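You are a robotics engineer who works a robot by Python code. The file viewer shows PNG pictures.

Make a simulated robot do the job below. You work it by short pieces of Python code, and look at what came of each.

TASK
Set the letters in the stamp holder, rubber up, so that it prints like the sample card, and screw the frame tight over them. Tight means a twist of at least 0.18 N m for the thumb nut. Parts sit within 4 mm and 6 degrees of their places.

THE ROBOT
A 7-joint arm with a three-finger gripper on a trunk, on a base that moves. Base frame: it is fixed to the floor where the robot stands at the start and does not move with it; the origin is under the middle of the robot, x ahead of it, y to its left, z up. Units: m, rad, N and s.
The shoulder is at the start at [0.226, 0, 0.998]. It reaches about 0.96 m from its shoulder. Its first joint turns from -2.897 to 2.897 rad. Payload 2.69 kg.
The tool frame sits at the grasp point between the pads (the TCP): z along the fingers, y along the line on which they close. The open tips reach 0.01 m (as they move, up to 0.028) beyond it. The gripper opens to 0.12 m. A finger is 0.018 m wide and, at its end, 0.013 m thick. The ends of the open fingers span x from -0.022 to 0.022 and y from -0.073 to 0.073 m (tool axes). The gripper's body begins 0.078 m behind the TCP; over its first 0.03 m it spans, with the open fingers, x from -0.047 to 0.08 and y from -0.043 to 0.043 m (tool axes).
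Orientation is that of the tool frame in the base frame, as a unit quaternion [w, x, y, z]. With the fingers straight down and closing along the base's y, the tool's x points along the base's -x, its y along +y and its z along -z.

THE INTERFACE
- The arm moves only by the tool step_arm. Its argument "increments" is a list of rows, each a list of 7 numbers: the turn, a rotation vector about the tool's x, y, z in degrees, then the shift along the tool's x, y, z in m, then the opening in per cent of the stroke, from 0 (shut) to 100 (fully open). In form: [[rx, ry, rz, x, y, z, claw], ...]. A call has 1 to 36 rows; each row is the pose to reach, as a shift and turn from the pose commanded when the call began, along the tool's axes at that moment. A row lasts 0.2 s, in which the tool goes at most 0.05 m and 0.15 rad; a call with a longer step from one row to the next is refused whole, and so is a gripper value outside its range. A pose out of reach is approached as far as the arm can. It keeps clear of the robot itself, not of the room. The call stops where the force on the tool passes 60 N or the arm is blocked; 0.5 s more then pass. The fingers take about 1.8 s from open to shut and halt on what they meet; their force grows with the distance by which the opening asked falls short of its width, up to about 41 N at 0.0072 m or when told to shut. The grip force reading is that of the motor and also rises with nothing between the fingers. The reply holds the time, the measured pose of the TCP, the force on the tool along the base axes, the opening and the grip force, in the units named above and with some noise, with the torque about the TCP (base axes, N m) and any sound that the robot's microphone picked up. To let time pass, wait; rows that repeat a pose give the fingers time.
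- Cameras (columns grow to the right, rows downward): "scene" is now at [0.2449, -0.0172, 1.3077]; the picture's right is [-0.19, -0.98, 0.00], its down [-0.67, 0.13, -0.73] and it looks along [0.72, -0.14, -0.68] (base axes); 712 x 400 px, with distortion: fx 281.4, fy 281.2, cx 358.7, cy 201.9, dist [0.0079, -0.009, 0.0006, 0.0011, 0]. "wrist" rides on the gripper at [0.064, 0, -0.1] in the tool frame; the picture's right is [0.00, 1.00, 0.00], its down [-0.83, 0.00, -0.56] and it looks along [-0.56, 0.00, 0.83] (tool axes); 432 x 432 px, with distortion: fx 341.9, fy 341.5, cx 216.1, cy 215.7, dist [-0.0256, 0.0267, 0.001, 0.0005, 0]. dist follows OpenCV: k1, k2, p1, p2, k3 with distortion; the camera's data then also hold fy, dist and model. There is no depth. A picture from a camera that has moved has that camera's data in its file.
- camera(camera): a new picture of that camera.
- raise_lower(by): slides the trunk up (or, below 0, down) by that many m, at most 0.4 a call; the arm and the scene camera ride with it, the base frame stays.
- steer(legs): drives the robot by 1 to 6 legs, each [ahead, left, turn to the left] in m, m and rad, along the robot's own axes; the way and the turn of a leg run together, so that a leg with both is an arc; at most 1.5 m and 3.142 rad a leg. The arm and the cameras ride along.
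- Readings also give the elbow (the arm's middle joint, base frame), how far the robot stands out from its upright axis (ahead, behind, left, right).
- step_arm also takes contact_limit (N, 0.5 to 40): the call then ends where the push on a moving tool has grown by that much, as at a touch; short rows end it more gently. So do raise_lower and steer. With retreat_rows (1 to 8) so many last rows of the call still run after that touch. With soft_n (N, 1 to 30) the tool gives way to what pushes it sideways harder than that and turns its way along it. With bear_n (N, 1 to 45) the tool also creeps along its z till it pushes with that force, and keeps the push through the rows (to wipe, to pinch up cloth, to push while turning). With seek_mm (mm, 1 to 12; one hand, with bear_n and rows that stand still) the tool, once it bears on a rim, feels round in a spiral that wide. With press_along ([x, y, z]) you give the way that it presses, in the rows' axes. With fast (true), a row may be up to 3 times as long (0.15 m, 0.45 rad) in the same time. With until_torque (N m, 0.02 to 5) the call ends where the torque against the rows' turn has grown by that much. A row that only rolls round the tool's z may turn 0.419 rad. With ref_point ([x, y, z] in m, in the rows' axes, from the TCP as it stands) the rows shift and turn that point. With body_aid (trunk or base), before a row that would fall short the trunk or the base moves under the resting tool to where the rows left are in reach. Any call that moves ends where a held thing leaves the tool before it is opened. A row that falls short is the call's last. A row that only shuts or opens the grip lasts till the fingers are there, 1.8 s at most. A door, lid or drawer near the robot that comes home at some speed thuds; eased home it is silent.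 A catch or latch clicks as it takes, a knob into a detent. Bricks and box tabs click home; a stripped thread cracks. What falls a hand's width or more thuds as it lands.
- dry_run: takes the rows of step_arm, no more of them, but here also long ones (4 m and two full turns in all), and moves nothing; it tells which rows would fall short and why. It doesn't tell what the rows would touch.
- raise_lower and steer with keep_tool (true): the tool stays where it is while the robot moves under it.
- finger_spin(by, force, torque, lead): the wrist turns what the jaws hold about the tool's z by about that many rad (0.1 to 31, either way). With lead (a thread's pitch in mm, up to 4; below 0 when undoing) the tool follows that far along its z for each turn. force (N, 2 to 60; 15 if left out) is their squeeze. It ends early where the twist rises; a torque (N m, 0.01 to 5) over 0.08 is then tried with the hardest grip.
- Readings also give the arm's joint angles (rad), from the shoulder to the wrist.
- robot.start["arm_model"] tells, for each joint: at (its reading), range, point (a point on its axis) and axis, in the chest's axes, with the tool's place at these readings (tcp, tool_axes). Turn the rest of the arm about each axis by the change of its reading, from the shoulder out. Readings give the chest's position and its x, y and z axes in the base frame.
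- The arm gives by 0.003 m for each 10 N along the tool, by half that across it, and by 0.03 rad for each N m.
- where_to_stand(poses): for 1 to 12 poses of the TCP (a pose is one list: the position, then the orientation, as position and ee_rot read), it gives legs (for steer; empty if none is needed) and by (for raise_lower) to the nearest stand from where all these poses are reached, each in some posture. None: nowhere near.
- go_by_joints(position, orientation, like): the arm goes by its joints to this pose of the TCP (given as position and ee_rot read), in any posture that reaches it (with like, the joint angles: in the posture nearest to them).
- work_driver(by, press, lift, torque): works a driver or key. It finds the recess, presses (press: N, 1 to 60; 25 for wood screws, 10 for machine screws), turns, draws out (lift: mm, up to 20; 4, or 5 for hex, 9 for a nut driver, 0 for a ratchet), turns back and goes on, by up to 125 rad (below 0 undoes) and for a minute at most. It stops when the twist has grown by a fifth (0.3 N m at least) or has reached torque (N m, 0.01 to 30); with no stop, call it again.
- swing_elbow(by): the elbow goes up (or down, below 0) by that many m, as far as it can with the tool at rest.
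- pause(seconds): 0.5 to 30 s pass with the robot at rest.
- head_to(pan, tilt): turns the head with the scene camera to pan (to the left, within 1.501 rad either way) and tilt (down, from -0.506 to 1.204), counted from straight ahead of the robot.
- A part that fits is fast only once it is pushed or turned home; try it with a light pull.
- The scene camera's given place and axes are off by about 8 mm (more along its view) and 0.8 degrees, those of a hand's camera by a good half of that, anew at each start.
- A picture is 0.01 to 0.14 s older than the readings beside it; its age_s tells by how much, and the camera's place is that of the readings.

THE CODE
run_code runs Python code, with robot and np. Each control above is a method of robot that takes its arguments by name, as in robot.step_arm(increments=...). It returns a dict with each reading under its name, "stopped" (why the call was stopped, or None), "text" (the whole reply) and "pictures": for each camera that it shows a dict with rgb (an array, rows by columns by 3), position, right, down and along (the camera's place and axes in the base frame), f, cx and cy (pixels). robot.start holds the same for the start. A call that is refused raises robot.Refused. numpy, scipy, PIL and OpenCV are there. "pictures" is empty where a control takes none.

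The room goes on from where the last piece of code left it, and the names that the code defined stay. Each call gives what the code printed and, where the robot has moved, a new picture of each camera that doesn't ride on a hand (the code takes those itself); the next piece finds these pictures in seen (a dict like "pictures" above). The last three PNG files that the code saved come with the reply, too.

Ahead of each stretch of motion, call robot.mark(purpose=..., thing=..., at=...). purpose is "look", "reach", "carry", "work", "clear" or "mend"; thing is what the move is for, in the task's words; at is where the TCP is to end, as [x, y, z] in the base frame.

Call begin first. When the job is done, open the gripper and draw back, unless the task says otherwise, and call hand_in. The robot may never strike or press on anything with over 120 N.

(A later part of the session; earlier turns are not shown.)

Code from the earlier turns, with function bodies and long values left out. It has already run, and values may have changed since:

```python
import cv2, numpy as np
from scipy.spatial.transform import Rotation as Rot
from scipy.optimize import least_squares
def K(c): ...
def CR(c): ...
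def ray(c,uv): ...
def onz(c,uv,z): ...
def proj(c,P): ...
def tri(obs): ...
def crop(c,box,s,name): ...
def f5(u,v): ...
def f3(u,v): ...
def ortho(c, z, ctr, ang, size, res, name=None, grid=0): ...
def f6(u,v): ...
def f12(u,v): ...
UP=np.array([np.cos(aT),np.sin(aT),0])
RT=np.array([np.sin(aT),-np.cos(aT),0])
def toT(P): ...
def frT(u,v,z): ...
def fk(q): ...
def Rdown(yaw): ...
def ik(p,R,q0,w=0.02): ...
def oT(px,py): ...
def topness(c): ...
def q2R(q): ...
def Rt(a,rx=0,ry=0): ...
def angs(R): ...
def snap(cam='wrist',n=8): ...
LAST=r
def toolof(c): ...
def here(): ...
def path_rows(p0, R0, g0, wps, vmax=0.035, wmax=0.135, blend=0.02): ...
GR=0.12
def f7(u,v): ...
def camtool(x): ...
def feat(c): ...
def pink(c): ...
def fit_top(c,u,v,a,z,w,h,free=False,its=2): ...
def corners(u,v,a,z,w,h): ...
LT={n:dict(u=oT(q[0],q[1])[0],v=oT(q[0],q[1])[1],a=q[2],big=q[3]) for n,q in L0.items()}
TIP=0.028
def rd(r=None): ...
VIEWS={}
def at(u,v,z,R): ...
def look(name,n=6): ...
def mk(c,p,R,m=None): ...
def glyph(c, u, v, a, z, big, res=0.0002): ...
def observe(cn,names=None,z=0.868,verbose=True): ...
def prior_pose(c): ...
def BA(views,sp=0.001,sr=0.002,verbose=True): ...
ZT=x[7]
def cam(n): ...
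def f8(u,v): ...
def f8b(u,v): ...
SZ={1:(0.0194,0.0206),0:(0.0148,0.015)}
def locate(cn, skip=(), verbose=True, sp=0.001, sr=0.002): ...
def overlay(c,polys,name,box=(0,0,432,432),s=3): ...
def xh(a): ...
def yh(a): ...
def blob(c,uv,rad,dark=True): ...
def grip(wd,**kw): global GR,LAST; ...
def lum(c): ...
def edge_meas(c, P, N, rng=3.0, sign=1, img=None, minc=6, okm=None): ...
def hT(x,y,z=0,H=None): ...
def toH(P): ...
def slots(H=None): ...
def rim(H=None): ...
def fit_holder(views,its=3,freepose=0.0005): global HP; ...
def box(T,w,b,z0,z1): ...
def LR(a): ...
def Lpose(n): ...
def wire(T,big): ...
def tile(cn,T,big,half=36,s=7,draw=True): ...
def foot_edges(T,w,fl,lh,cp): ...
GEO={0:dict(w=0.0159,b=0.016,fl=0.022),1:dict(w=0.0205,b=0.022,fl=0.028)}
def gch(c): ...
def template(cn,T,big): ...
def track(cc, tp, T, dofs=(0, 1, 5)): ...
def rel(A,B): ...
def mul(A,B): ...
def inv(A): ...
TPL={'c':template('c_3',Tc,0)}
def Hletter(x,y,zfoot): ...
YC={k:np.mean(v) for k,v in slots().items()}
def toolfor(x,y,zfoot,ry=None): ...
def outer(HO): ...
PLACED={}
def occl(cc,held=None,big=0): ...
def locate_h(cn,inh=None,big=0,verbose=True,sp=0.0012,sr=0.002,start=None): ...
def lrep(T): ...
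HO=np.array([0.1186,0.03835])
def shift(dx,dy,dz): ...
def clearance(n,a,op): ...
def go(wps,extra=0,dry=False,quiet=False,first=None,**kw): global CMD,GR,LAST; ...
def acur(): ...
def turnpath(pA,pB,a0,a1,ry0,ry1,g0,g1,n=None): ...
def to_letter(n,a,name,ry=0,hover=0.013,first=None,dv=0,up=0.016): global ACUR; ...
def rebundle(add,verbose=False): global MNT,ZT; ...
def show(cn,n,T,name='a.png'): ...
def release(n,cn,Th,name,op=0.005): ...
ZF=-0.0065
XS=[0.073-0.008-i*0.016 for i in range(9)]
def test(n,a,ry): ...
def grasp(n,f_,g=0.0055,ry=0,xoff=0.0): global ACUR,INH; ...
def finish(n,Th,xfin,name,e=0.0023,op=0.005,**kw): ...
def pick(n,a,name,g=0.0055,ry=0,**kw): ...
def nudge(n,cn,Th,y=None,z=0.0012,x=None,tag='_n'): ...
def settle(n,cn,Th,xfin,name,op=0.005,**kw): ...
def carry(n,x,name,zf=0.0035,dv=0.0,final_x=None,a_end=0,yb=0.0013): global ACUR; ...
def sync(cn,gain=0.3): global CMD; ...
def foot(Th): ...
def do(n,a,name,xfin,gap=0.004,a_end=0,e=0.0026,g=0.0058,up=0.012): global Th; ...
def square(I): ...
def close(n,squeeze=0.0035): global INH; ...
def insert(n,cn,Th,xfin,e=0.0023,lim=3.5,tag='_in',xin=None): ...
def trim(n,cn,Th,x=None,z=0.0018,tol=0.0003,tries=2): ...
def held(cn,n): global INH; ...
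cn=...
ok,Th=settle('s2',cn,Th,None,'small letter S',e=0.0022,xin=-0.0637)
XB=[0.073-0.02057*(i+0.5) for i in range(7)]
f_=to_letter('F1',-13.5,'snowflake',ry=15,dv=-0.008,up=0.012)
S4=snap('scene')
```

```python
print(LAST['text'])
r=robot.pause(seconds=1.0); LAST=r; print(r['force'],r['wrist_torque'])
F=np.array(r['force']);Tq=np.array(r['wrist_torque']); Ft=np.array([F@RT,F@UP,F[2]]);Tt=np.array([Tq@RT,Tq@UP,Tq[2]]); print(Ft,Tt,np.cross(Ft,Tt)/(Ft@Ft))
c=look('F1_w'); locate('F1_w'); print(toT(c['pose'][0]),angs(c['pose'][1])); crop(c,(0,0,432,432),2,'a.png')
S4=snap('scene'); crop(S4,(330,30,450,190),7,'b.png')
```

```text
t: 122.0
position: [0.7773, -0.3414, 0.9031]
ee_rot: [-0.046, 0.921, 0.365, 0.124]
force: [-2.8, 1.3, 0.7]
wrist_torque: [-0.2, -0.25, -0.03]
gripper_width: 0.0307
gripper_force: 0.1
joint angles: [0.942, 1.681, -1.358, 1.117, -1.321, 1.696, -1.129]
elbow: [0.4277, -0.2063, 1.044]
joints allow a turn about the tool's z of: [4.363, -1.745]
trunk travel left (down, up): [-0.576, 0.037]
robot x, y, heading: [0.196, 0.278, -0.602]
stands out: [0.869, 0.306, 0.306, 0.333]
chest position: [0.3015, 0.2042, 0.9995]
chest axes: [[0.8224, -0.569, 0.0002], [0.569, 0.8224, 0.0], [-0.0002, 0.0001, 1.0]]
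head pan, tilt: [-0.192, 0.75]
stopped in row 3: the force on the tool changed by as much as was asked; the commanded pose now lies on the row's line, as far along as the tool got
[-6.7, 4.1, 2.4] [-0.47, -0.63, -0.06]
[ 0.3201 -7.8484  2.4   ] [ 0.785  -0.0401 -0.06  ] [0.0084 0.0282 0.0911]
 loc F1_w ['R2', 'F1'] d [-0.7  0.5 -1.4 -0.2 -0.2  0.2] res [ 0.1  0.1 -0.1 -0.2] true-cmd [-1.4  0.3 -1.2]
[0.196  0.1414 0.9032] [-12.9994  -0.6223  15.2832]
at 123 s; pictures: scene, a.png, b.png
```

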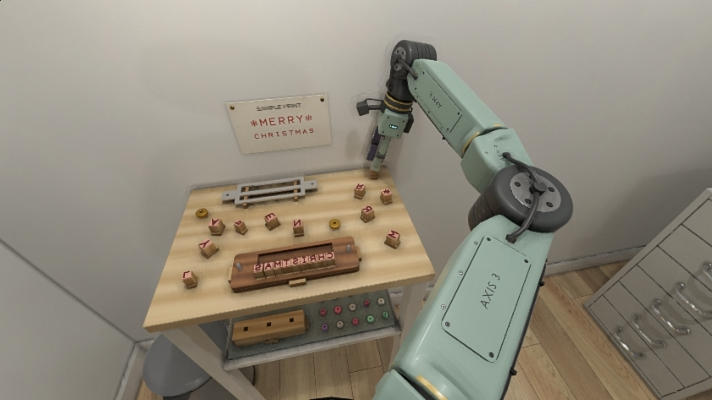

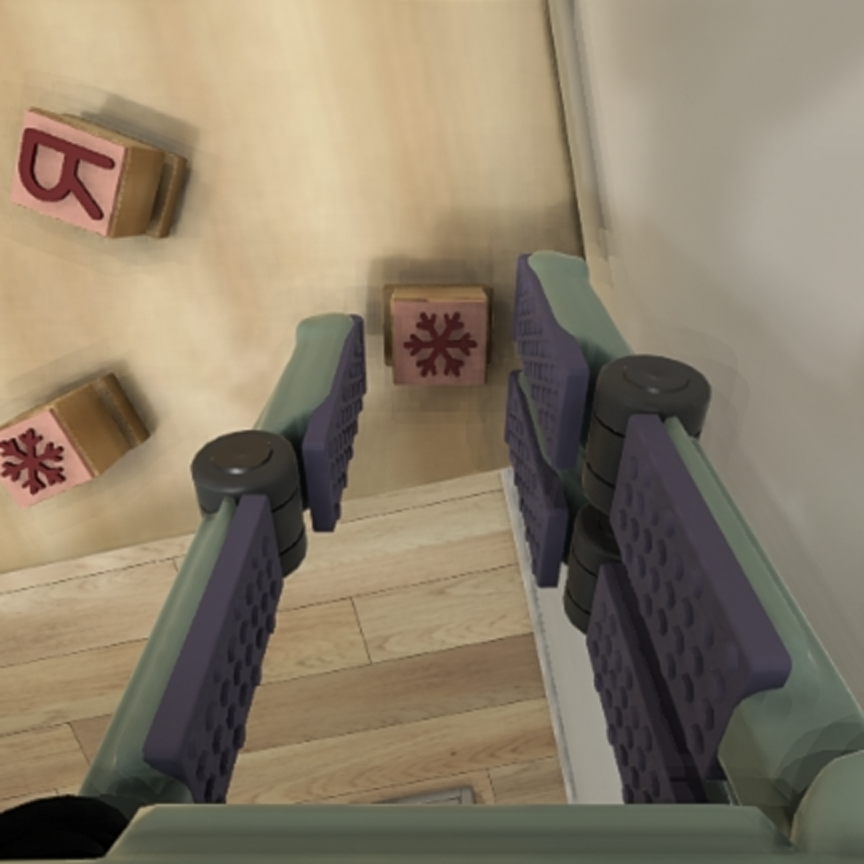

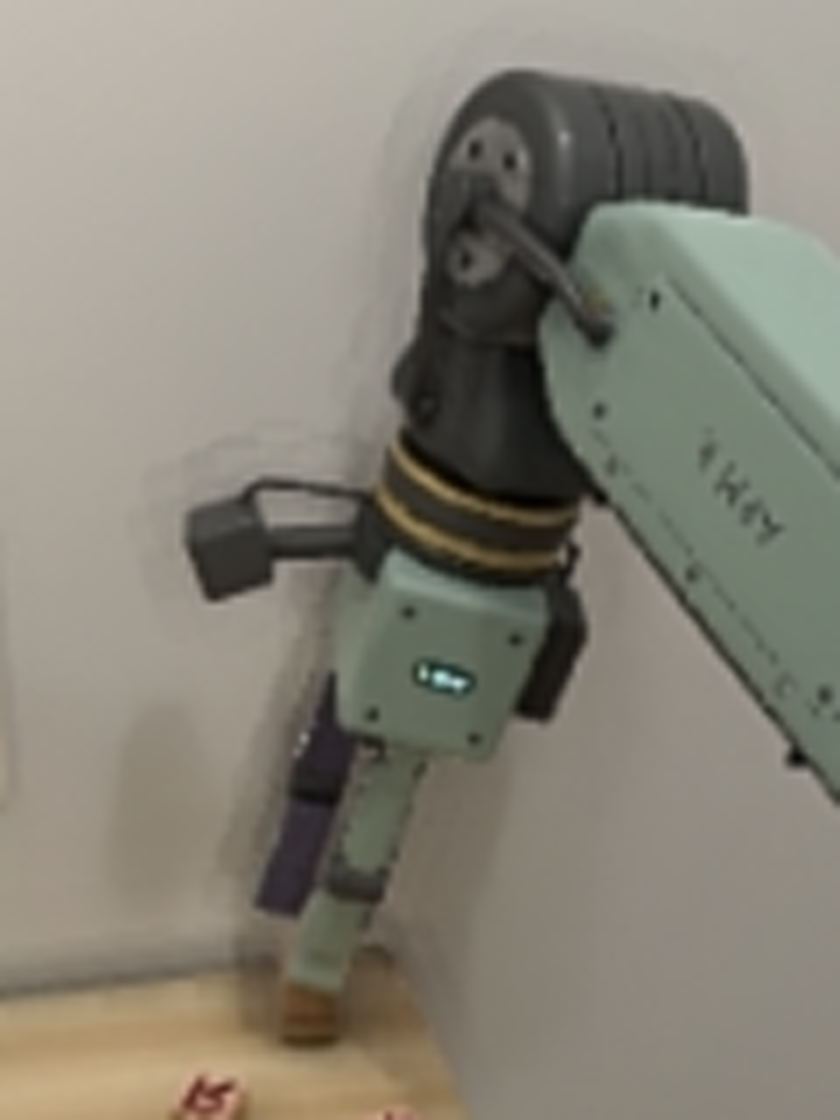

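```python
sync('F1_w',0)
l=LT['F1']; l.update(u=f_['u'],v=f_['v'],a=f_['a']); a=-12.5
R=Rt(a,-0.8,18); uv=np.array([l['u'],l['v']])+0.0008*xh(a)-0.003*yh(a)
robot.mark(purpose='mend',thing='snowflake',at=list(at(uv[0],uv[1],ZT-0.006,R)))
r=go([(at(uv[0],uv[1]-0.0012,ZT+0.007,R),R,0.034,0.004)],extra=1); ACUR=a
look('F1_p2'); locate('F1_p2'); p,Rr=VIEWS['F1_p2']['pose']; print(toT(p+TIP*Rr[:,2])*1000,uv*1000,'corner',toT(p+Rr@[0.026,0.043,-0.078])*1000)
```

```text
t 123.9 rows 3  tip [186.2 139.5 872.7] ang [-13.   -0.7  18. ] F [0.3, 0.0, 0.7] w 0.0338 0.1 q [ 0.97  1.66 -1.34  1.14 -1.3   1.68 -1.13] 
 loc F1_p2 ['R2', 'F1'] d [-0.   1.  -1.3 -0.3 -0.2  0.1] res [ 0.2  0.1 -0.1 -0.1] true-cmd [-0.8  0.5 -0.2]
[186.548  141.0122 871.5765] [187.3123 141.6565] corner [203.7446 179.8235 980.9335]
at 124 s; pictures: scene
```

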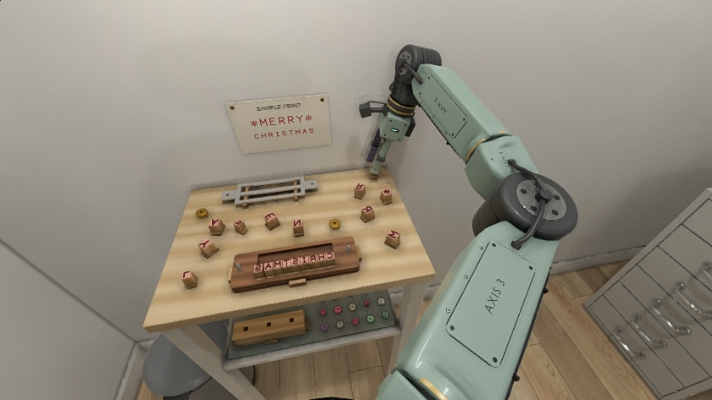

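```python
sync('F1_p2',0); n='F1'
robot.mark(purpose='reach',thing='snowflake',at=list(at(uv[0],uv[1],ZT-0.006,R)))
r=go([(at(uv[0],uv[1],ZT-0.0062,R),R,GR,0.005)],extra=1,contact_limit=5); assert not r['stopped']
cn=n+'_at'; look(cn); locate(cn)
f1=fit_top(cam(cn),l['u'],l['v'],l['a'],ZT,*SZ[1]); T=(frT(f1['u'],f1['v'],ZT),LR(f1['a'])); I=rel(VIEWS[cn]['pose'],T)
print(' at: in tool',(I[0]*1000).round(2),'depth',round((ZT-(VIEWS[cn]['pose'][0]+TIP*R[:,2])[2])*1000,2),f1['vis'])
TPL[n]=template(cn,T,1); INH=(I[0]*[1,0,1],I[1]); sync(cn,0)
close('F1'); show('F1_sh','F1',mul(VIEWS['F1_sh']['pose'],INH),'b.png')
```

```text
t 125.1 rows 5  tip [188.3 140.7 859.5] ang [-13.1  -0.7  17.9] F [-0.1, -0.4, 0.3] w 0.0338 0.1 q [ 0.98  1.64 -1.35  1.15 -1.32  1.66 -1.13] 
 loc F1_at ['F1'] d [-0.8  0.3 -0.1  0.  -0.1  0. ] res [ 0.  -0.1] true-cmd [ 1.  -0.8  1. ]
 at: in tool [ 1.98  3.59 23.16] depth 5.24 1.005655829945389
grip t 126.4 None w 0.0222 f 15.5 F [-1.1, -0.2, -0.6] [0.7754, -0.3393, 0.8859]
 shut slip [-0.22  0.08 -0.06] e 0.008 in tool [ 2.19  0.08 23.23] yaw 0.14
at 126 s; pictures: scene, b.png
```

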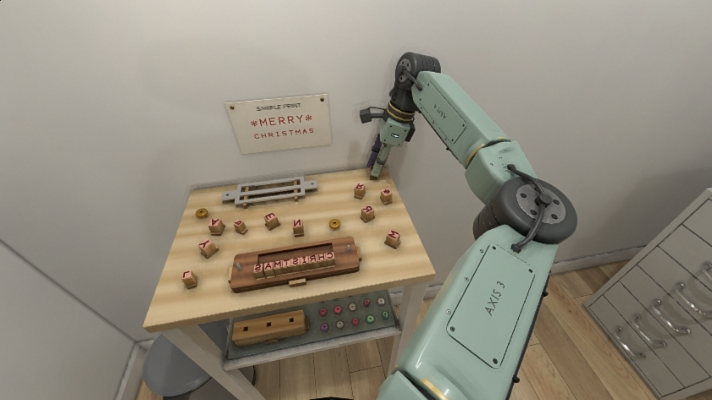

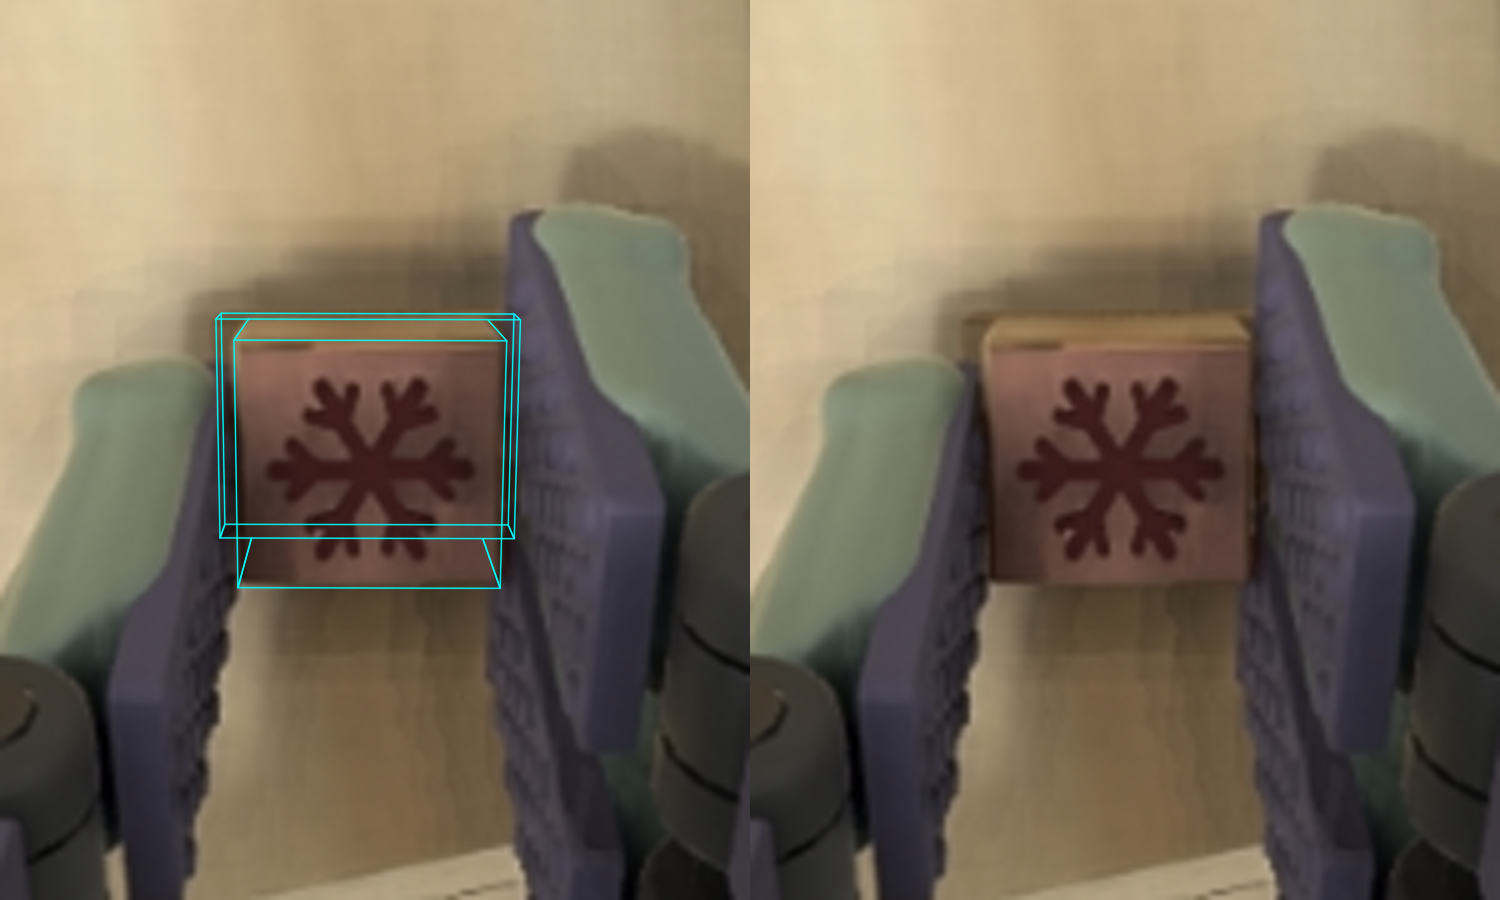

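```python
Th=carry('F1',XB[0]-0.003,'snowflake',dv=-0.008,final_x=XB[0],zf=0.006); show('F1_over','F1',Th,'b.png')
```

```text
t 129.3 rows 14  tip [ 32.2 -87.4 881.4] ang [-0.7  0.1 17.9] F [0.0, -0.3, -0.3] w 0.0222 15.3 q [ 1.31  1.61 -1.21  2.14 -1.13  1.61 -0.67] 
 loch F1_over n 69 d [ 0.6 -0.8 -0.2 -0.5 -0.3 -1.4] sd [0.31 0.2  0.35 2.3  2.1  2.46] mad 0.13 true-cmd [-1.  -0.5 -1.4]
 held top [58.73 15.82 32.14] foot [58.73 15.74  4.64] rot [-0.15  0.   -0.44] slip [-0.02 -0.02  0.06] e 0.009
at 129 s; pictures: scene, b.png
```

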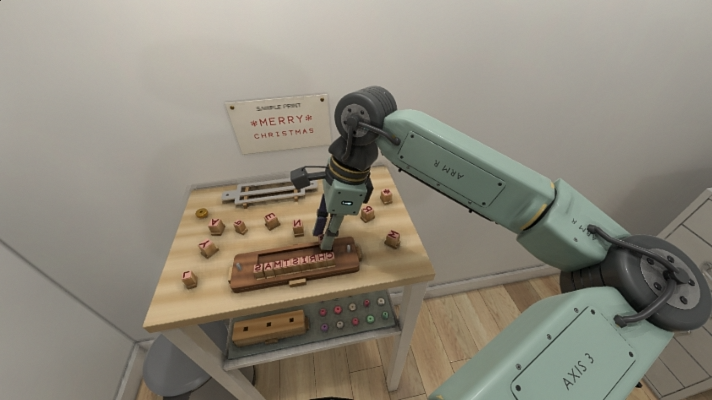

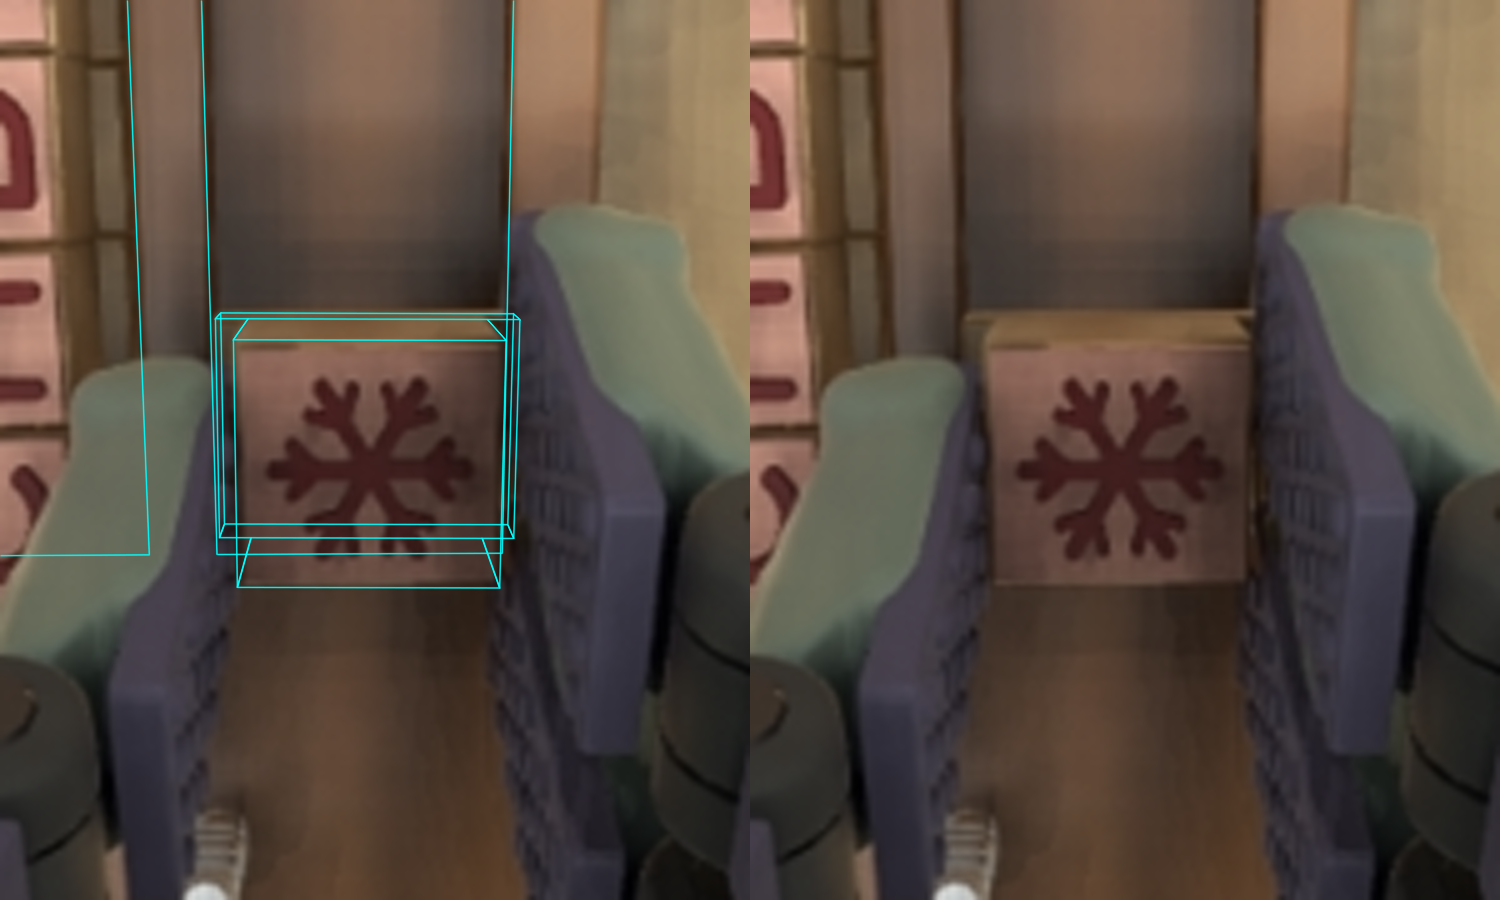

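```python
YA=-0.0001
cn,Th=trim('F1','F1_over',Th)
ok,Th=settle('F1',cn,Th,XB[0]-0.0005,'snowflake',e=0.002,op=0.003)
```

```text
t 131.2 rows 8  tip [ 36.9 -88.8 875.6] ang [-0.7  0.2 17.9] F [0.3, -0.1, -0.9] w 0.0222 15.8 q [ 1.32  1.6  -1.22  2.15 -1.15  1.61 -0.68] 
 loch F1_in n 71 d [ 0.5 -0.2 -0.6 -0.3 -0.4 -1. ] sd [0.29 0.16 0.32 2.06 2.13 2.02] mad 0.16 true-cmd [0.5 0.1 0.3]
 held top [62.76 15.03 25.8 ] foot [62.75 14.94 -1.7 ] rot [-0.19  0.01 -0.42] slip [ 0.    0.03 -0.  ] e 0.009
grip t 131.8 None w 0.0243 f 0.0 F [-0.4, 0.0, 0.4] [0.6709, -0.0884, 0.9022]
 settled top [61.96 15.17 21.  ] foot [61.96 15.17 -6.5 ] rot [ 0.    0.   -1.88] d [-0.8   0.14 -1.88] e 0.01
at 132 s; pictures: scene, b.png
```

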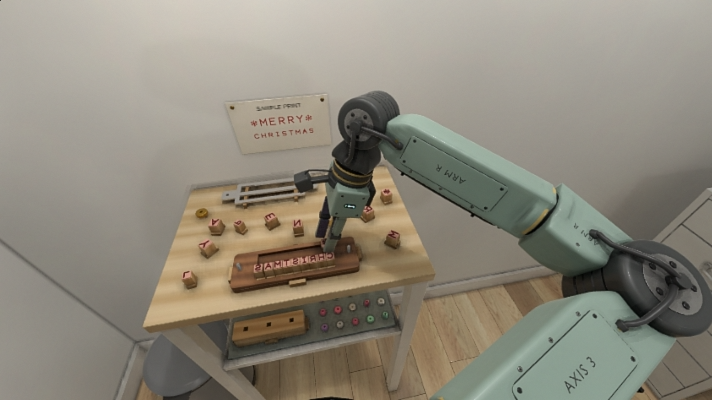

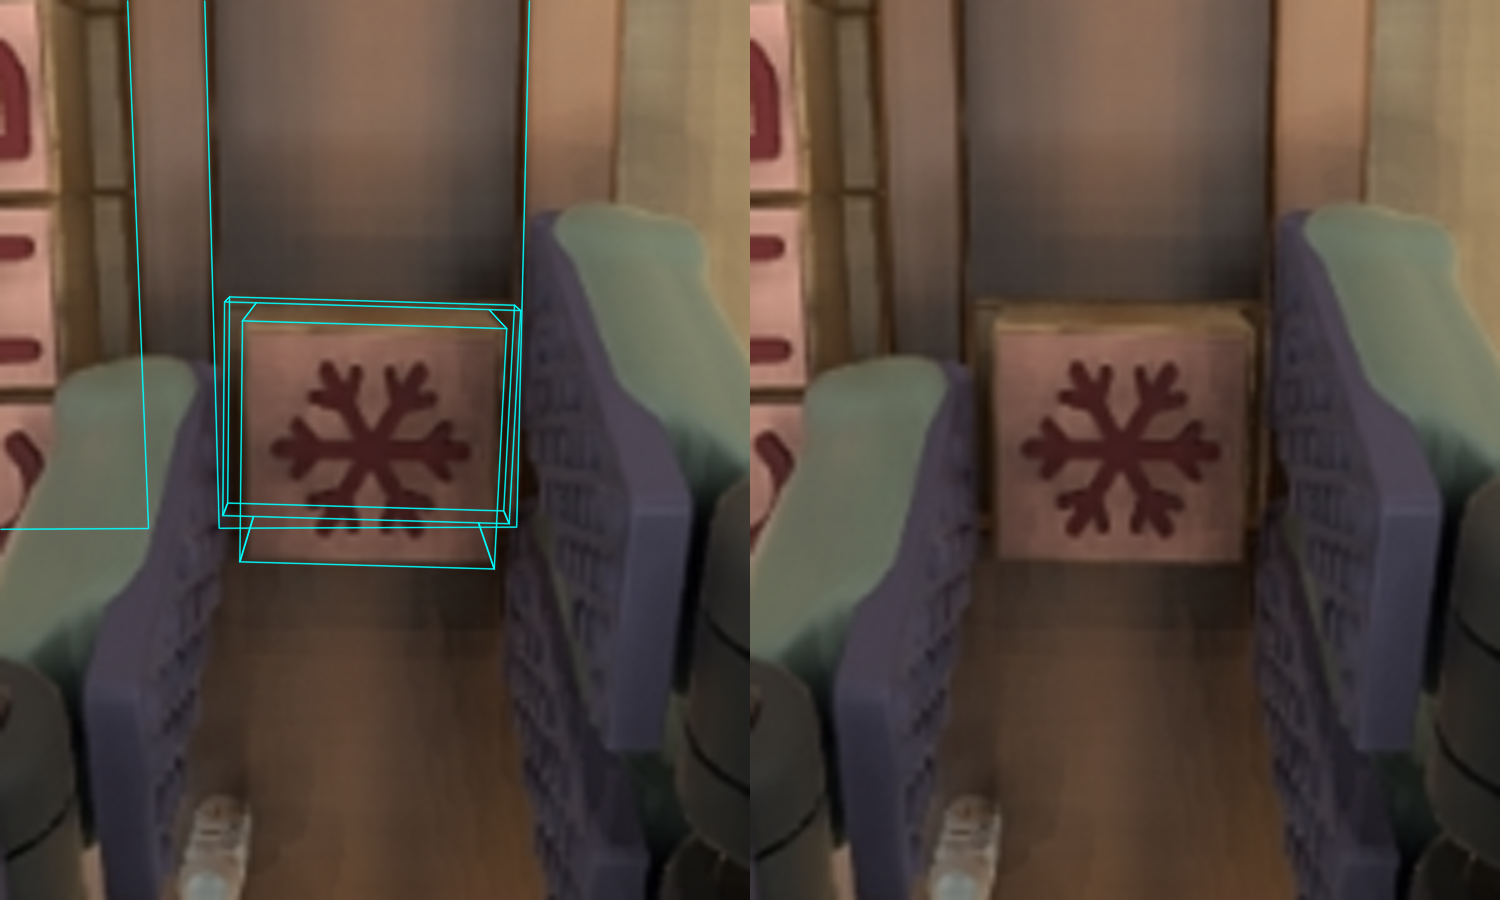

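```python
YA=-0.0002
def do(n,a,name,xfin,gap=0.004,a_end=0,e=0.0022,g=0.0057,up=0.012,op=0.003):
    global Th,cn
    if not pick(n,a,name,up=up,g=g): return False
    Th=carry(n,xfin-gap,name,final_x=xfin,a_end=a_end)
    cn,Th=trim(n,n+'_over',Th)
    ok,Th=settle(n,cn,Th,xfin,name,e=e,op=op); return ok
do('M',45.4,'large letter M',XB[1]-0.0006,gap=0.0045,up=0.018)
```

```text
t 134.3 rows 11  tip [170.6 -86.8 877.9] ang [45.4 -0.2  0.2] F [0.1, -1.4, -0.4] w 0.0304 0.0 q [ 1.46  1.75 -1.28  2.06 -1.27  1.73 -1.72] 
 loc M_pre ['M', 'R1'] d [ 0.9  0.2 -0.8 -0.   0.5  0. ] res [ 0.1  0.2 -0.2 -0.2] true-cmd [-1.5  1.3  0.1]
 letter M d -0.0 -0.1 a 45.1 wh 20.03 21.26 rms 0.08 vis 1.01
t 135.6 rows 5  tip [172.4 -88.  859.7] ang [45.4 -0.1  0.2] F [1.0, 0.2, 0.0] w 0.0304 0.1 q [ 1.47  1.72 -1.32  2.09 -1.31  1.71 -1.72] 
 loc M_at ['M', 'R1'] d [ 1.2  0.4 -0.9  0.   0.6 -0.1] res [ 0.1  0.2 -0.2 -0.2] true-cmd [ 1.4 -0.5 -0.1]
 at: in tool [ 0.6   1.19 22.16] depth 5.85 yaw 0.08 wh 20.18 21.42
grip t 137.0 None w 0.0221 f 15.5 F [0.5, 1.0, -0.1] [0.6009, -0.1943, 0.8878]
 shut slip [-0.02 -1.26 -0.12] e 0.027 in tool [ 0.61 -0.07 22.16] yaw -0.04
t 139.7 rows 13  tip [ 11.  -86.9 880.6] ang [-0.3 -0.1  0.3] F [0.3, -0.7, 0.2] w 0.0221 16.1 q [ 1.15  1.87 -1.3   2.17 -1.17  1.61 -0.51] 
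 loch M_over n 65 d [-1.7 -0.5 -0.9 -0.4  0.  -0.1] sd [0.55 0.16 0.32 2.22 1.96 1.62] mad 0.27 true-cmd [-1.9 -0.3  0.3]
 held top [35.09 16.02 31.31] foot [35.05 16.04  3.81] rot [ 0.05  0.09 -0.03] slip [ 0.02 -0.04 -0.09] e 0.029
t 140.2 rows 2  tip [ 10.  -88.1 877.1] ang [-0.3 -0.3  0.5] F [-0.8, 0.0, -0.7] w 0.0221 15.8 q [ 1.15  1.87 -1.3   2.18 -1.18  1.6  -0.51] 
 loch M_t0 n 63 d [ 0.5 -0.7  0.4 -0.8 -0.2 -0.2] sd [0.46 0.18 0.3  2.74 2.   1.66] mad 0.14 true-cmd [1.3 0.1 0. ]
 held top [36.31 14.96 29.33] foot [36.21 15.06  1.83] rot [ 0.22  0.2  -0.01] slip [ 0.   -0.01 -0.08] e 0.029
t 141.8 rows 7  tip [ 14.5 -88.9 873.8] ang [-0.3 -0.2  0.4] F [2.0, -0.8, 0.3] w 0.0221 16.0 q [ 1.17  1.86 -1.31  2.19 -1.18  1.6  -0.52] 
 loch M_in n 67 d [ 0.4 -0.3  0.4 -0.9 -0.2 -0. ] sd [0.43 0.19 0.28 3.16 1.97 1.63] mad 0.18 true-cmd [-0.3  0.  -0. ]
 held top [41.38 14.71 25.29] foot [41.33 14.77 -2.21] rot [0.13 0.1  0.02] slip [-0.   -0.   -0.23] e 0.029
grip t 142.7 None w 0.0243 f 0.1 F [0.0, -0.3, -0.2] [0.6877, -0.0627, 0.9022]
 settled top [40.76 15.31 21.  ] foot [40.76 15.31 -6.5 ] rot [ 0.    0.   -0.49] d [-0.62  0.6  -0.49] e 0.035
at 143 s; pictures: scene, a.png, b.png
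```

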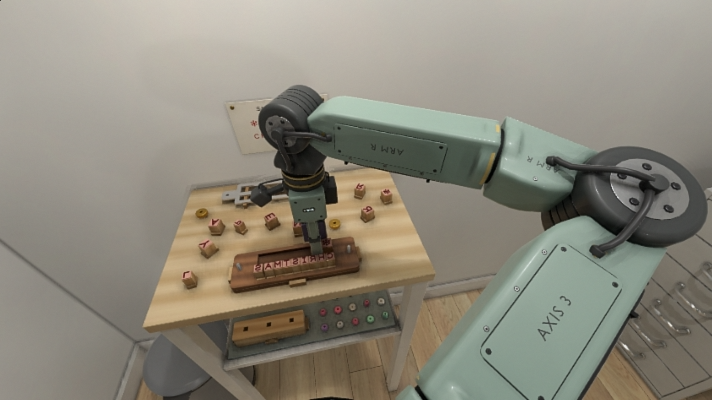

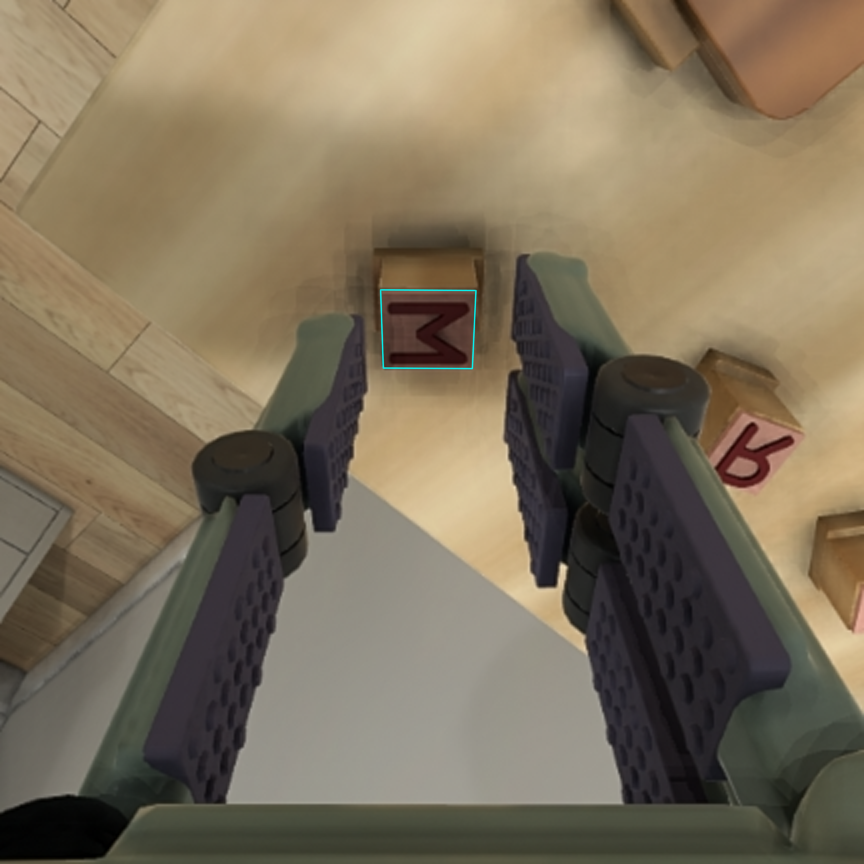

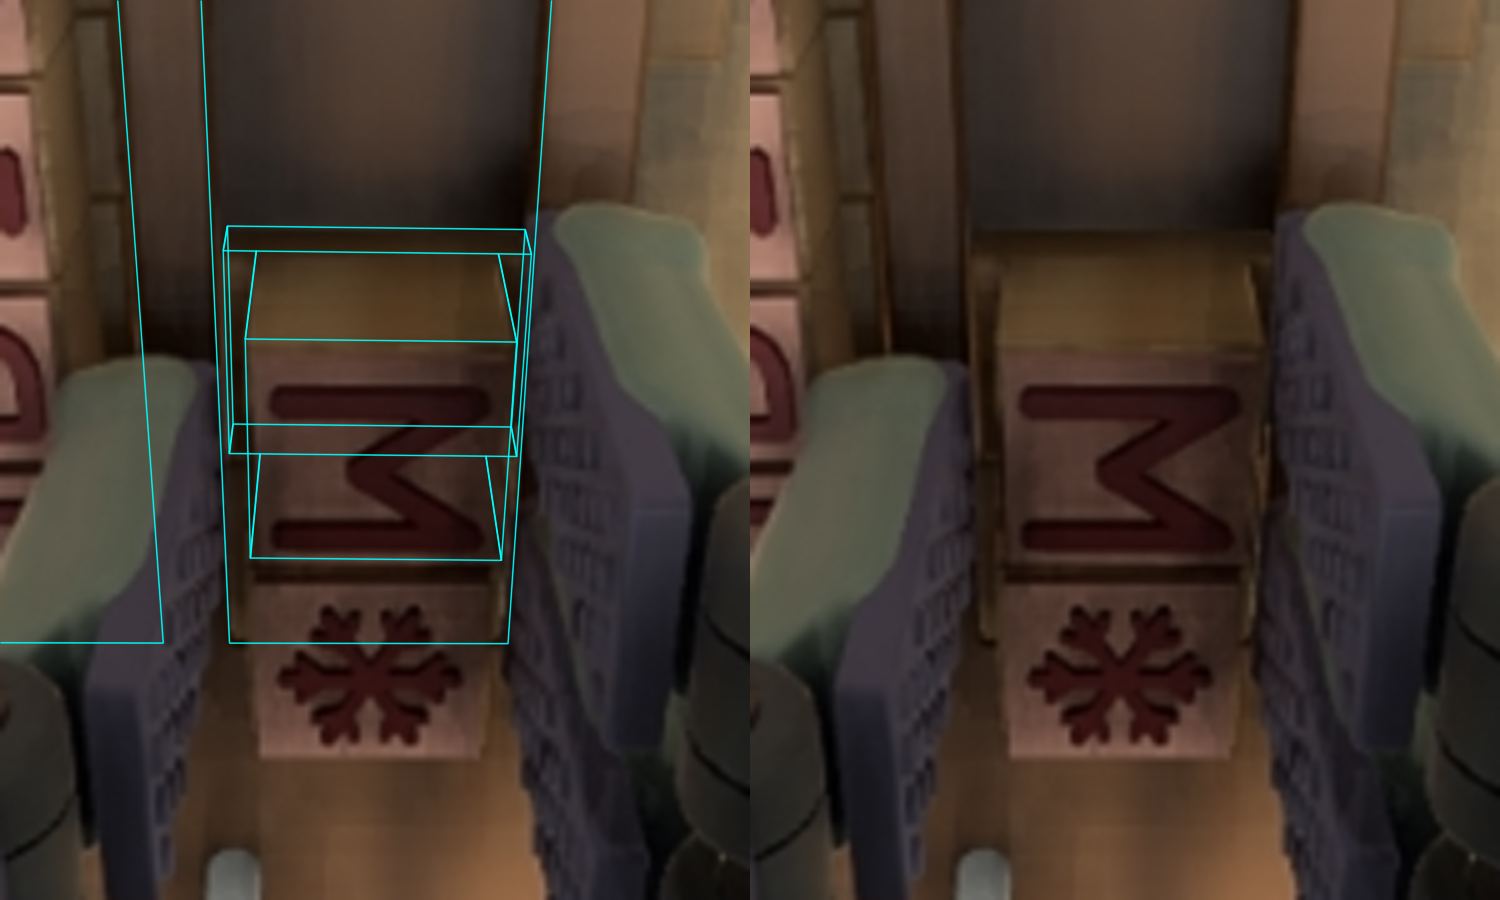

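```python
do('E',118.3,'large letter E',XB[2]-0.0006,gap=0.0045)
```

```text
t 146.9 rows 20  tip [-73.8  19.2 878.1] ang [118.1   0.3   0.3] F [-0.6, 0.2, -0.6] w 0.031 0.1 q [ 0.73  1.78 -1.37  1.79 -1.32  1.72 -2.55] 
 loc E_pre ['E', 'xA'] d [-0.3 -0.7 -1.5 -0.6  0.5  0.5] res [ 0.1  0.1 -0.1 -0.3] true-cmd [ 0.4  1.1 -1.4]
 letter E d 0.0 0.1 a 119.3 wh 20.21 21.44 rms 0.07 vis 1.00
t 148.2 rows 5  tip [-76.3  15.7 859.3] ang [119.   -0.1   0. ] F [0.4, 0.1, 0.8] w 0.031 0.0 q [ 0.74  1.76 -1.4   1.82 -1.35  1.69 -2.56] 
 loc E_at ['E'] d [-0.1  0.1  0.1  0.  -0.   0. ] res [0. 0.] true-cmd [-0.5 -1.   0. ]
 at: in tool [-0.6  -0.99 22.32] depth 5.68 yaw 0.59 wh 20.57 21.83
grip t 149.3 None w 0.022 f 15.6 F [-0.1, -0.9, -0.9] [0.8255, -0.0453, 0.8872]
 shut slip [ 0.03  0.85 -0.09] e 0.029 in tool [-0.62 -0.14 22.32] yaw 0.5
t 154.2 rows 23  tip [ -9.7 -87.1 880.3] ang [-0.1 -0.   0.1] F [-0.2, -0.6, 0.2] w 0.022 15.5 q [ 1.09  1.86 -1.3   2.17 -1.18  1.62 -0.45] 
 loch E_over n 69 d [  0.4  -0.1  -0.6 -16.6  -0.3   0.5] sd [0.57 0.56 0.46 9.54 2.   1.75] mad 0.21 true-cmd [ 0.5  0.4 -0.1]
 held top [17.   16.34 30.92] foot [16.98 15.88  3.43] rot [-0.95  0.06  0.21] slip [ 0.03 -0.01 -0.14] e 0.028
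t 155.8 rows 7  tip [ -4.9 -87.8 876.4] ang [-0.1  0.   0.1] F [-0.8, -0.1, 0.5] w 0.022 15.3 q [ 1.1   1.85 -1.31  2.18 -1.19  1.62 -0.46] 
 loch E_in n 69 d [-0.4 -1.  -1.  -0.5 -0.2 -0.6] sd [0.51 0.16 0.29 2.28 1.94 1.81] mad 0.15 true-cmd [-0.  -0.3  0.6]
 held top [20.95 15.37 25.91] foot [20.89 15.35 -1.59] rot [-0.03  0.12  0.16] slip [-0.   -0.02 -0.09] e 0.029
grip t 156.4 None w 0.0242 f 0.1 F [0.8, 0.0, 0.1] [0.6997, -0.047, 0.9044]
 settled top [20.27 14.76 21.  ] foot [20.27 14.76 -6.5 ] rot [ 0.    0.   -0.28] d [-0.68 -0.6  -0.28] e 0.028
at 156 s; pictures: scene, a.png, b.png
```

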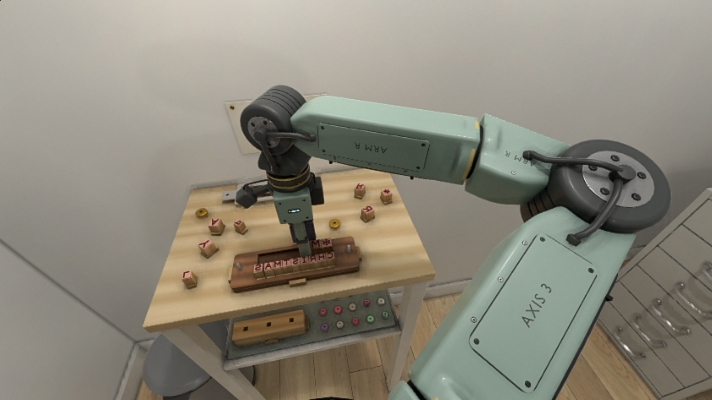

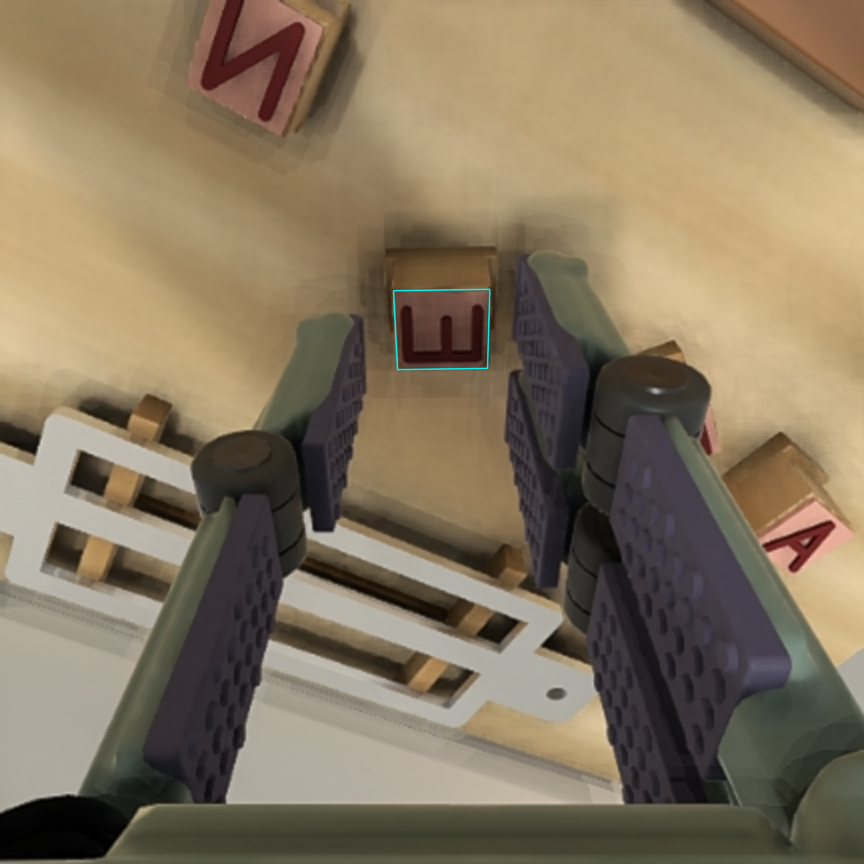

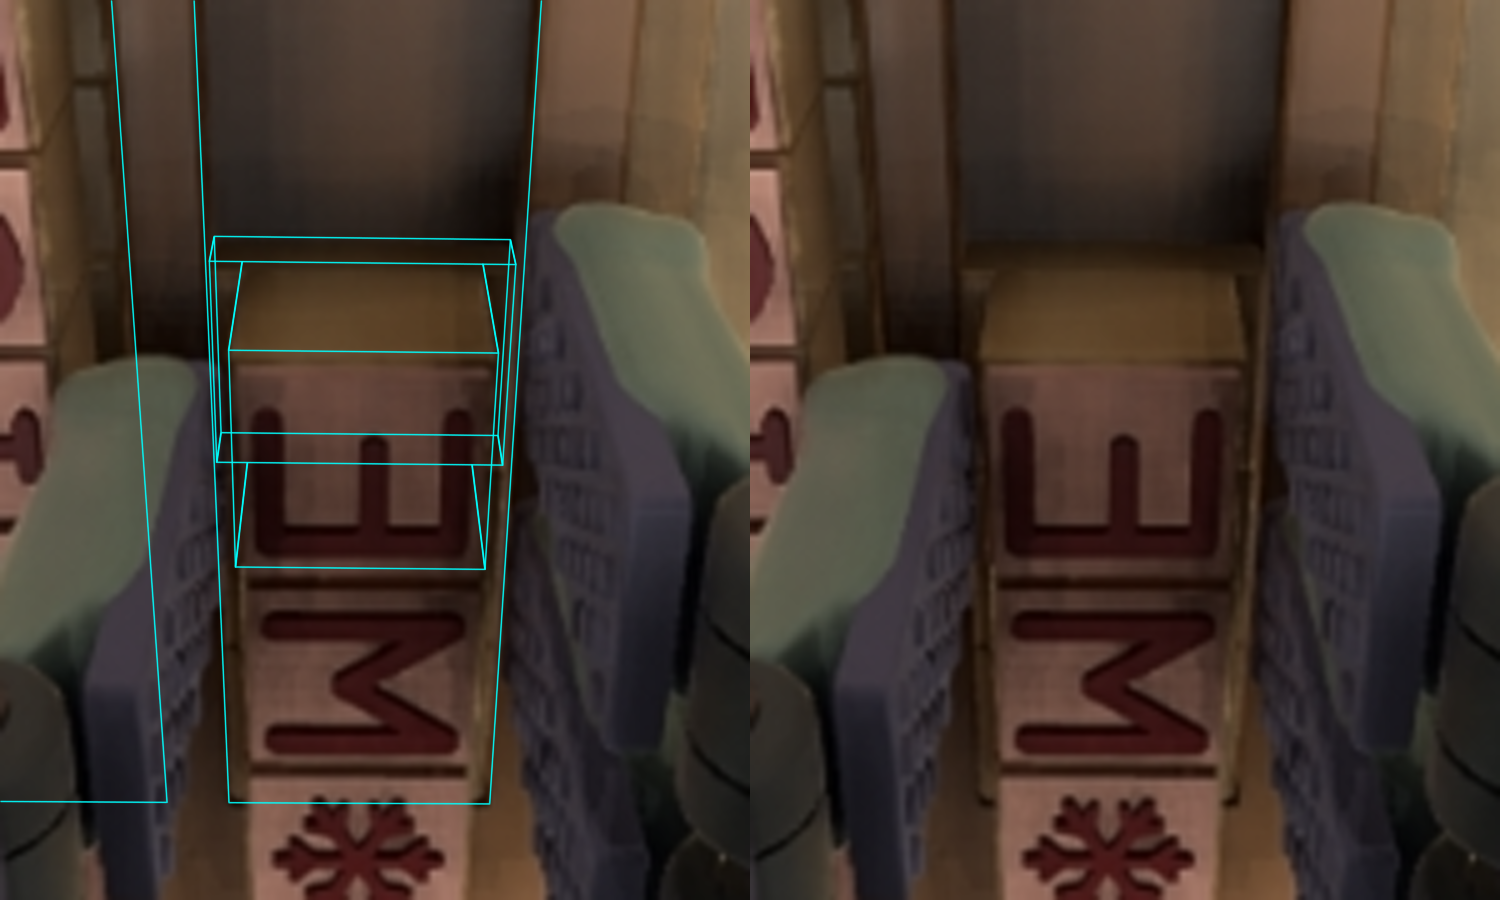

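```python
def locate_h(cn,inh=None,big=0,verbose=True,sp=0.0012,sr=0.0015):
    c=VIEWS[cn]; pink(c); lum(c); gch(c); p0,R0=prior_pose(c); B=np.array([RT,UP,[0,0,1]])
    def un(x): return p0+x[:3]@B,Rot.from_rotvec(x[3:]@B).as_matrix()@R0
    x=np.zeros(6)
    for it,rng in enumerate((5,2.5,1.5)):
        pose=un(x); cc=mk(c,*pose); okm=c['ok']&occl(cc,mul(pose,inh) if inh else None,big)
        P1,N1,_=rim(); P2,N2,_=outer(HO); P=np.vstack([P1,P2]);N=np.vstack([N1,N2])
        fr=((P-cc['position'])@cc['along']>0.05); fr&=np.r_[np.ones(len(P1),bool),((cc['position']-P2)*N2).sum(1)<-0.008]
        P,N=P[fr],N[fr]; q,n,g,ok=edge_meas(cc,P,N,rng,okm=okm,minc=5)
        P,q,n=P[ok],q[ok],n[ok]; fs=1.5 if it==0 else 0.8
        def raw(x): return ((proj(mk(c,*un(x)),P)-q)*n).sum(1)
        def f(x):
            e=raw(x)/0.8; return np.r_[x[:3]/sp,x[3:]/sr,np.sign(e)*fs*np.sqrt(np.log1p((e/fs)**2))]
        s=least_squares(f,x,x_scale=1e-3); x=s.x
    c['pose']=un(x); c['dbg']=(q,raw(x)); cov=np.linalg.inv(s.jac.T@s.jac)
    if verbose: print(' loch',cn,'n',len(P),'d',(x*1000).round(1),'sd',(np.sqrt(np.diag(cov))*1000).round(2)[:3],'mad',np.median(np.abs(raw(x))).round(2),'true-cmd',((toT(c['pose'][0])-toT(c['cmd'][0]))*1000).round(1))
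    return c['pose']
do('R1',-65.5,'large letter R',XB[3]-0.0006,gap=0.0045)
```

```text
t 159.2 rows 13  tip [137.1  -3.7 879.2] ang [-65.4  -0.    0.3] F [0.8, -0.9, -0.1] w 0.0304 0.0 q [ 1.23  1.88 -1.43  1.84 -1.24  1.62  0.2 ] 
 loc R1_pre ['R1', 'F2'] d [-0.7  0.4 -1.8  0.6 -0.1  0.8] res [ 0.3  0.2 -0.3 -0.3] true-cmd [-0.4  1.4  0. ]
 letter R1 d -0.1 -0.0 a -65.3 wh 20.21 21.15 rms 0.07 vis 1.00
t 160.5 rows 5  tip [137.2  -6.4 859. ] ang [-65.3  -0.1   0.4] F [0.1, -0.7, 0.2] w 0.0304 0.1 q [ 1.24  1.86 -1.45  1.87 -1.27  1.59  0.2 ] 
 loc R1_at ['R1'] d [ 0.2  0.4 -0.2 -0.  -0.  -0. ] res [ 0. -0.] true-cmd [ 1.2 -0.  -0. ]
 at: in tool [ 0.36 -1.14 22.28] depth 5.72 yaw -0.38 wh 20.33 21.53
grip t 161.8 None w 0.0219 f 16.0 F [-0.1, 0.4, 0.2] [0.6883, -0.2104, 0.8871]
 shut slip [-0.01  1.04  0.62] e 0.024 in tool [ 0.36 -0.1  22.28] yaw 0.24
t 165.5 rows 16  tip [-29.4 -89.4 881.1] ang [-0.3 -0.   0.2] F [0.0, 0.8, 0.1] w 0.0219 15.9 q [ 1.02  1.82 -1.28  2.17 -1.2   1.66 -0.38] 
 loch R1_over n 76 d [-0.6  0.5 -0.7 -0.1  0.   0.2] sd [0.46 0.11 0.26] mad 0.13 true-cmd [-0.1 -2.   0.6]
 held top [-4.12 14.33 31.59] foot [-4.03 14.33  4.09] rot [ 0.01 -0.19 -0.03] slip [ 0.   -0.01  0.07] e 0.027
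t 167.2 rows 8  tip [-27.6 -87.8 873.3] ang [-0.3  0.2  0.2] F [-1.9, 2.2, -0.3] w 0.0219 15.7 q [ 1.03  1.81 -1.29  2.17 -1.21  1.66 -0.39] 
 loch R1_in n 74 d [-0.1 -0.5 -0.  -0.2 -0.1 -0.3] sd [0.45 0.1  0.24] mad 0.08 true-cmd [-1.8  0.8 -0.4]
 held top [-1.48 15.48 24.91] foot [-1.4  15.4  -2.59] rot [-0.18 -0.17 -0.05] slip [-0.01 -0.01  0.12] e 0.026
grip t 168.0 None w 0.0242 f 0.1 F [0.0, 0.1, 1.0] [0.711, -0.0304, 0.9016]
 settled top [-1.06 15.08 21.  ] foot [-1.06 15.08 -6.5 ] rot [0.   0.   0.62] d [ 0.42 -0.41  0.62] e 0.036
at 168 s; pictures: scene, a.png, b.png
```

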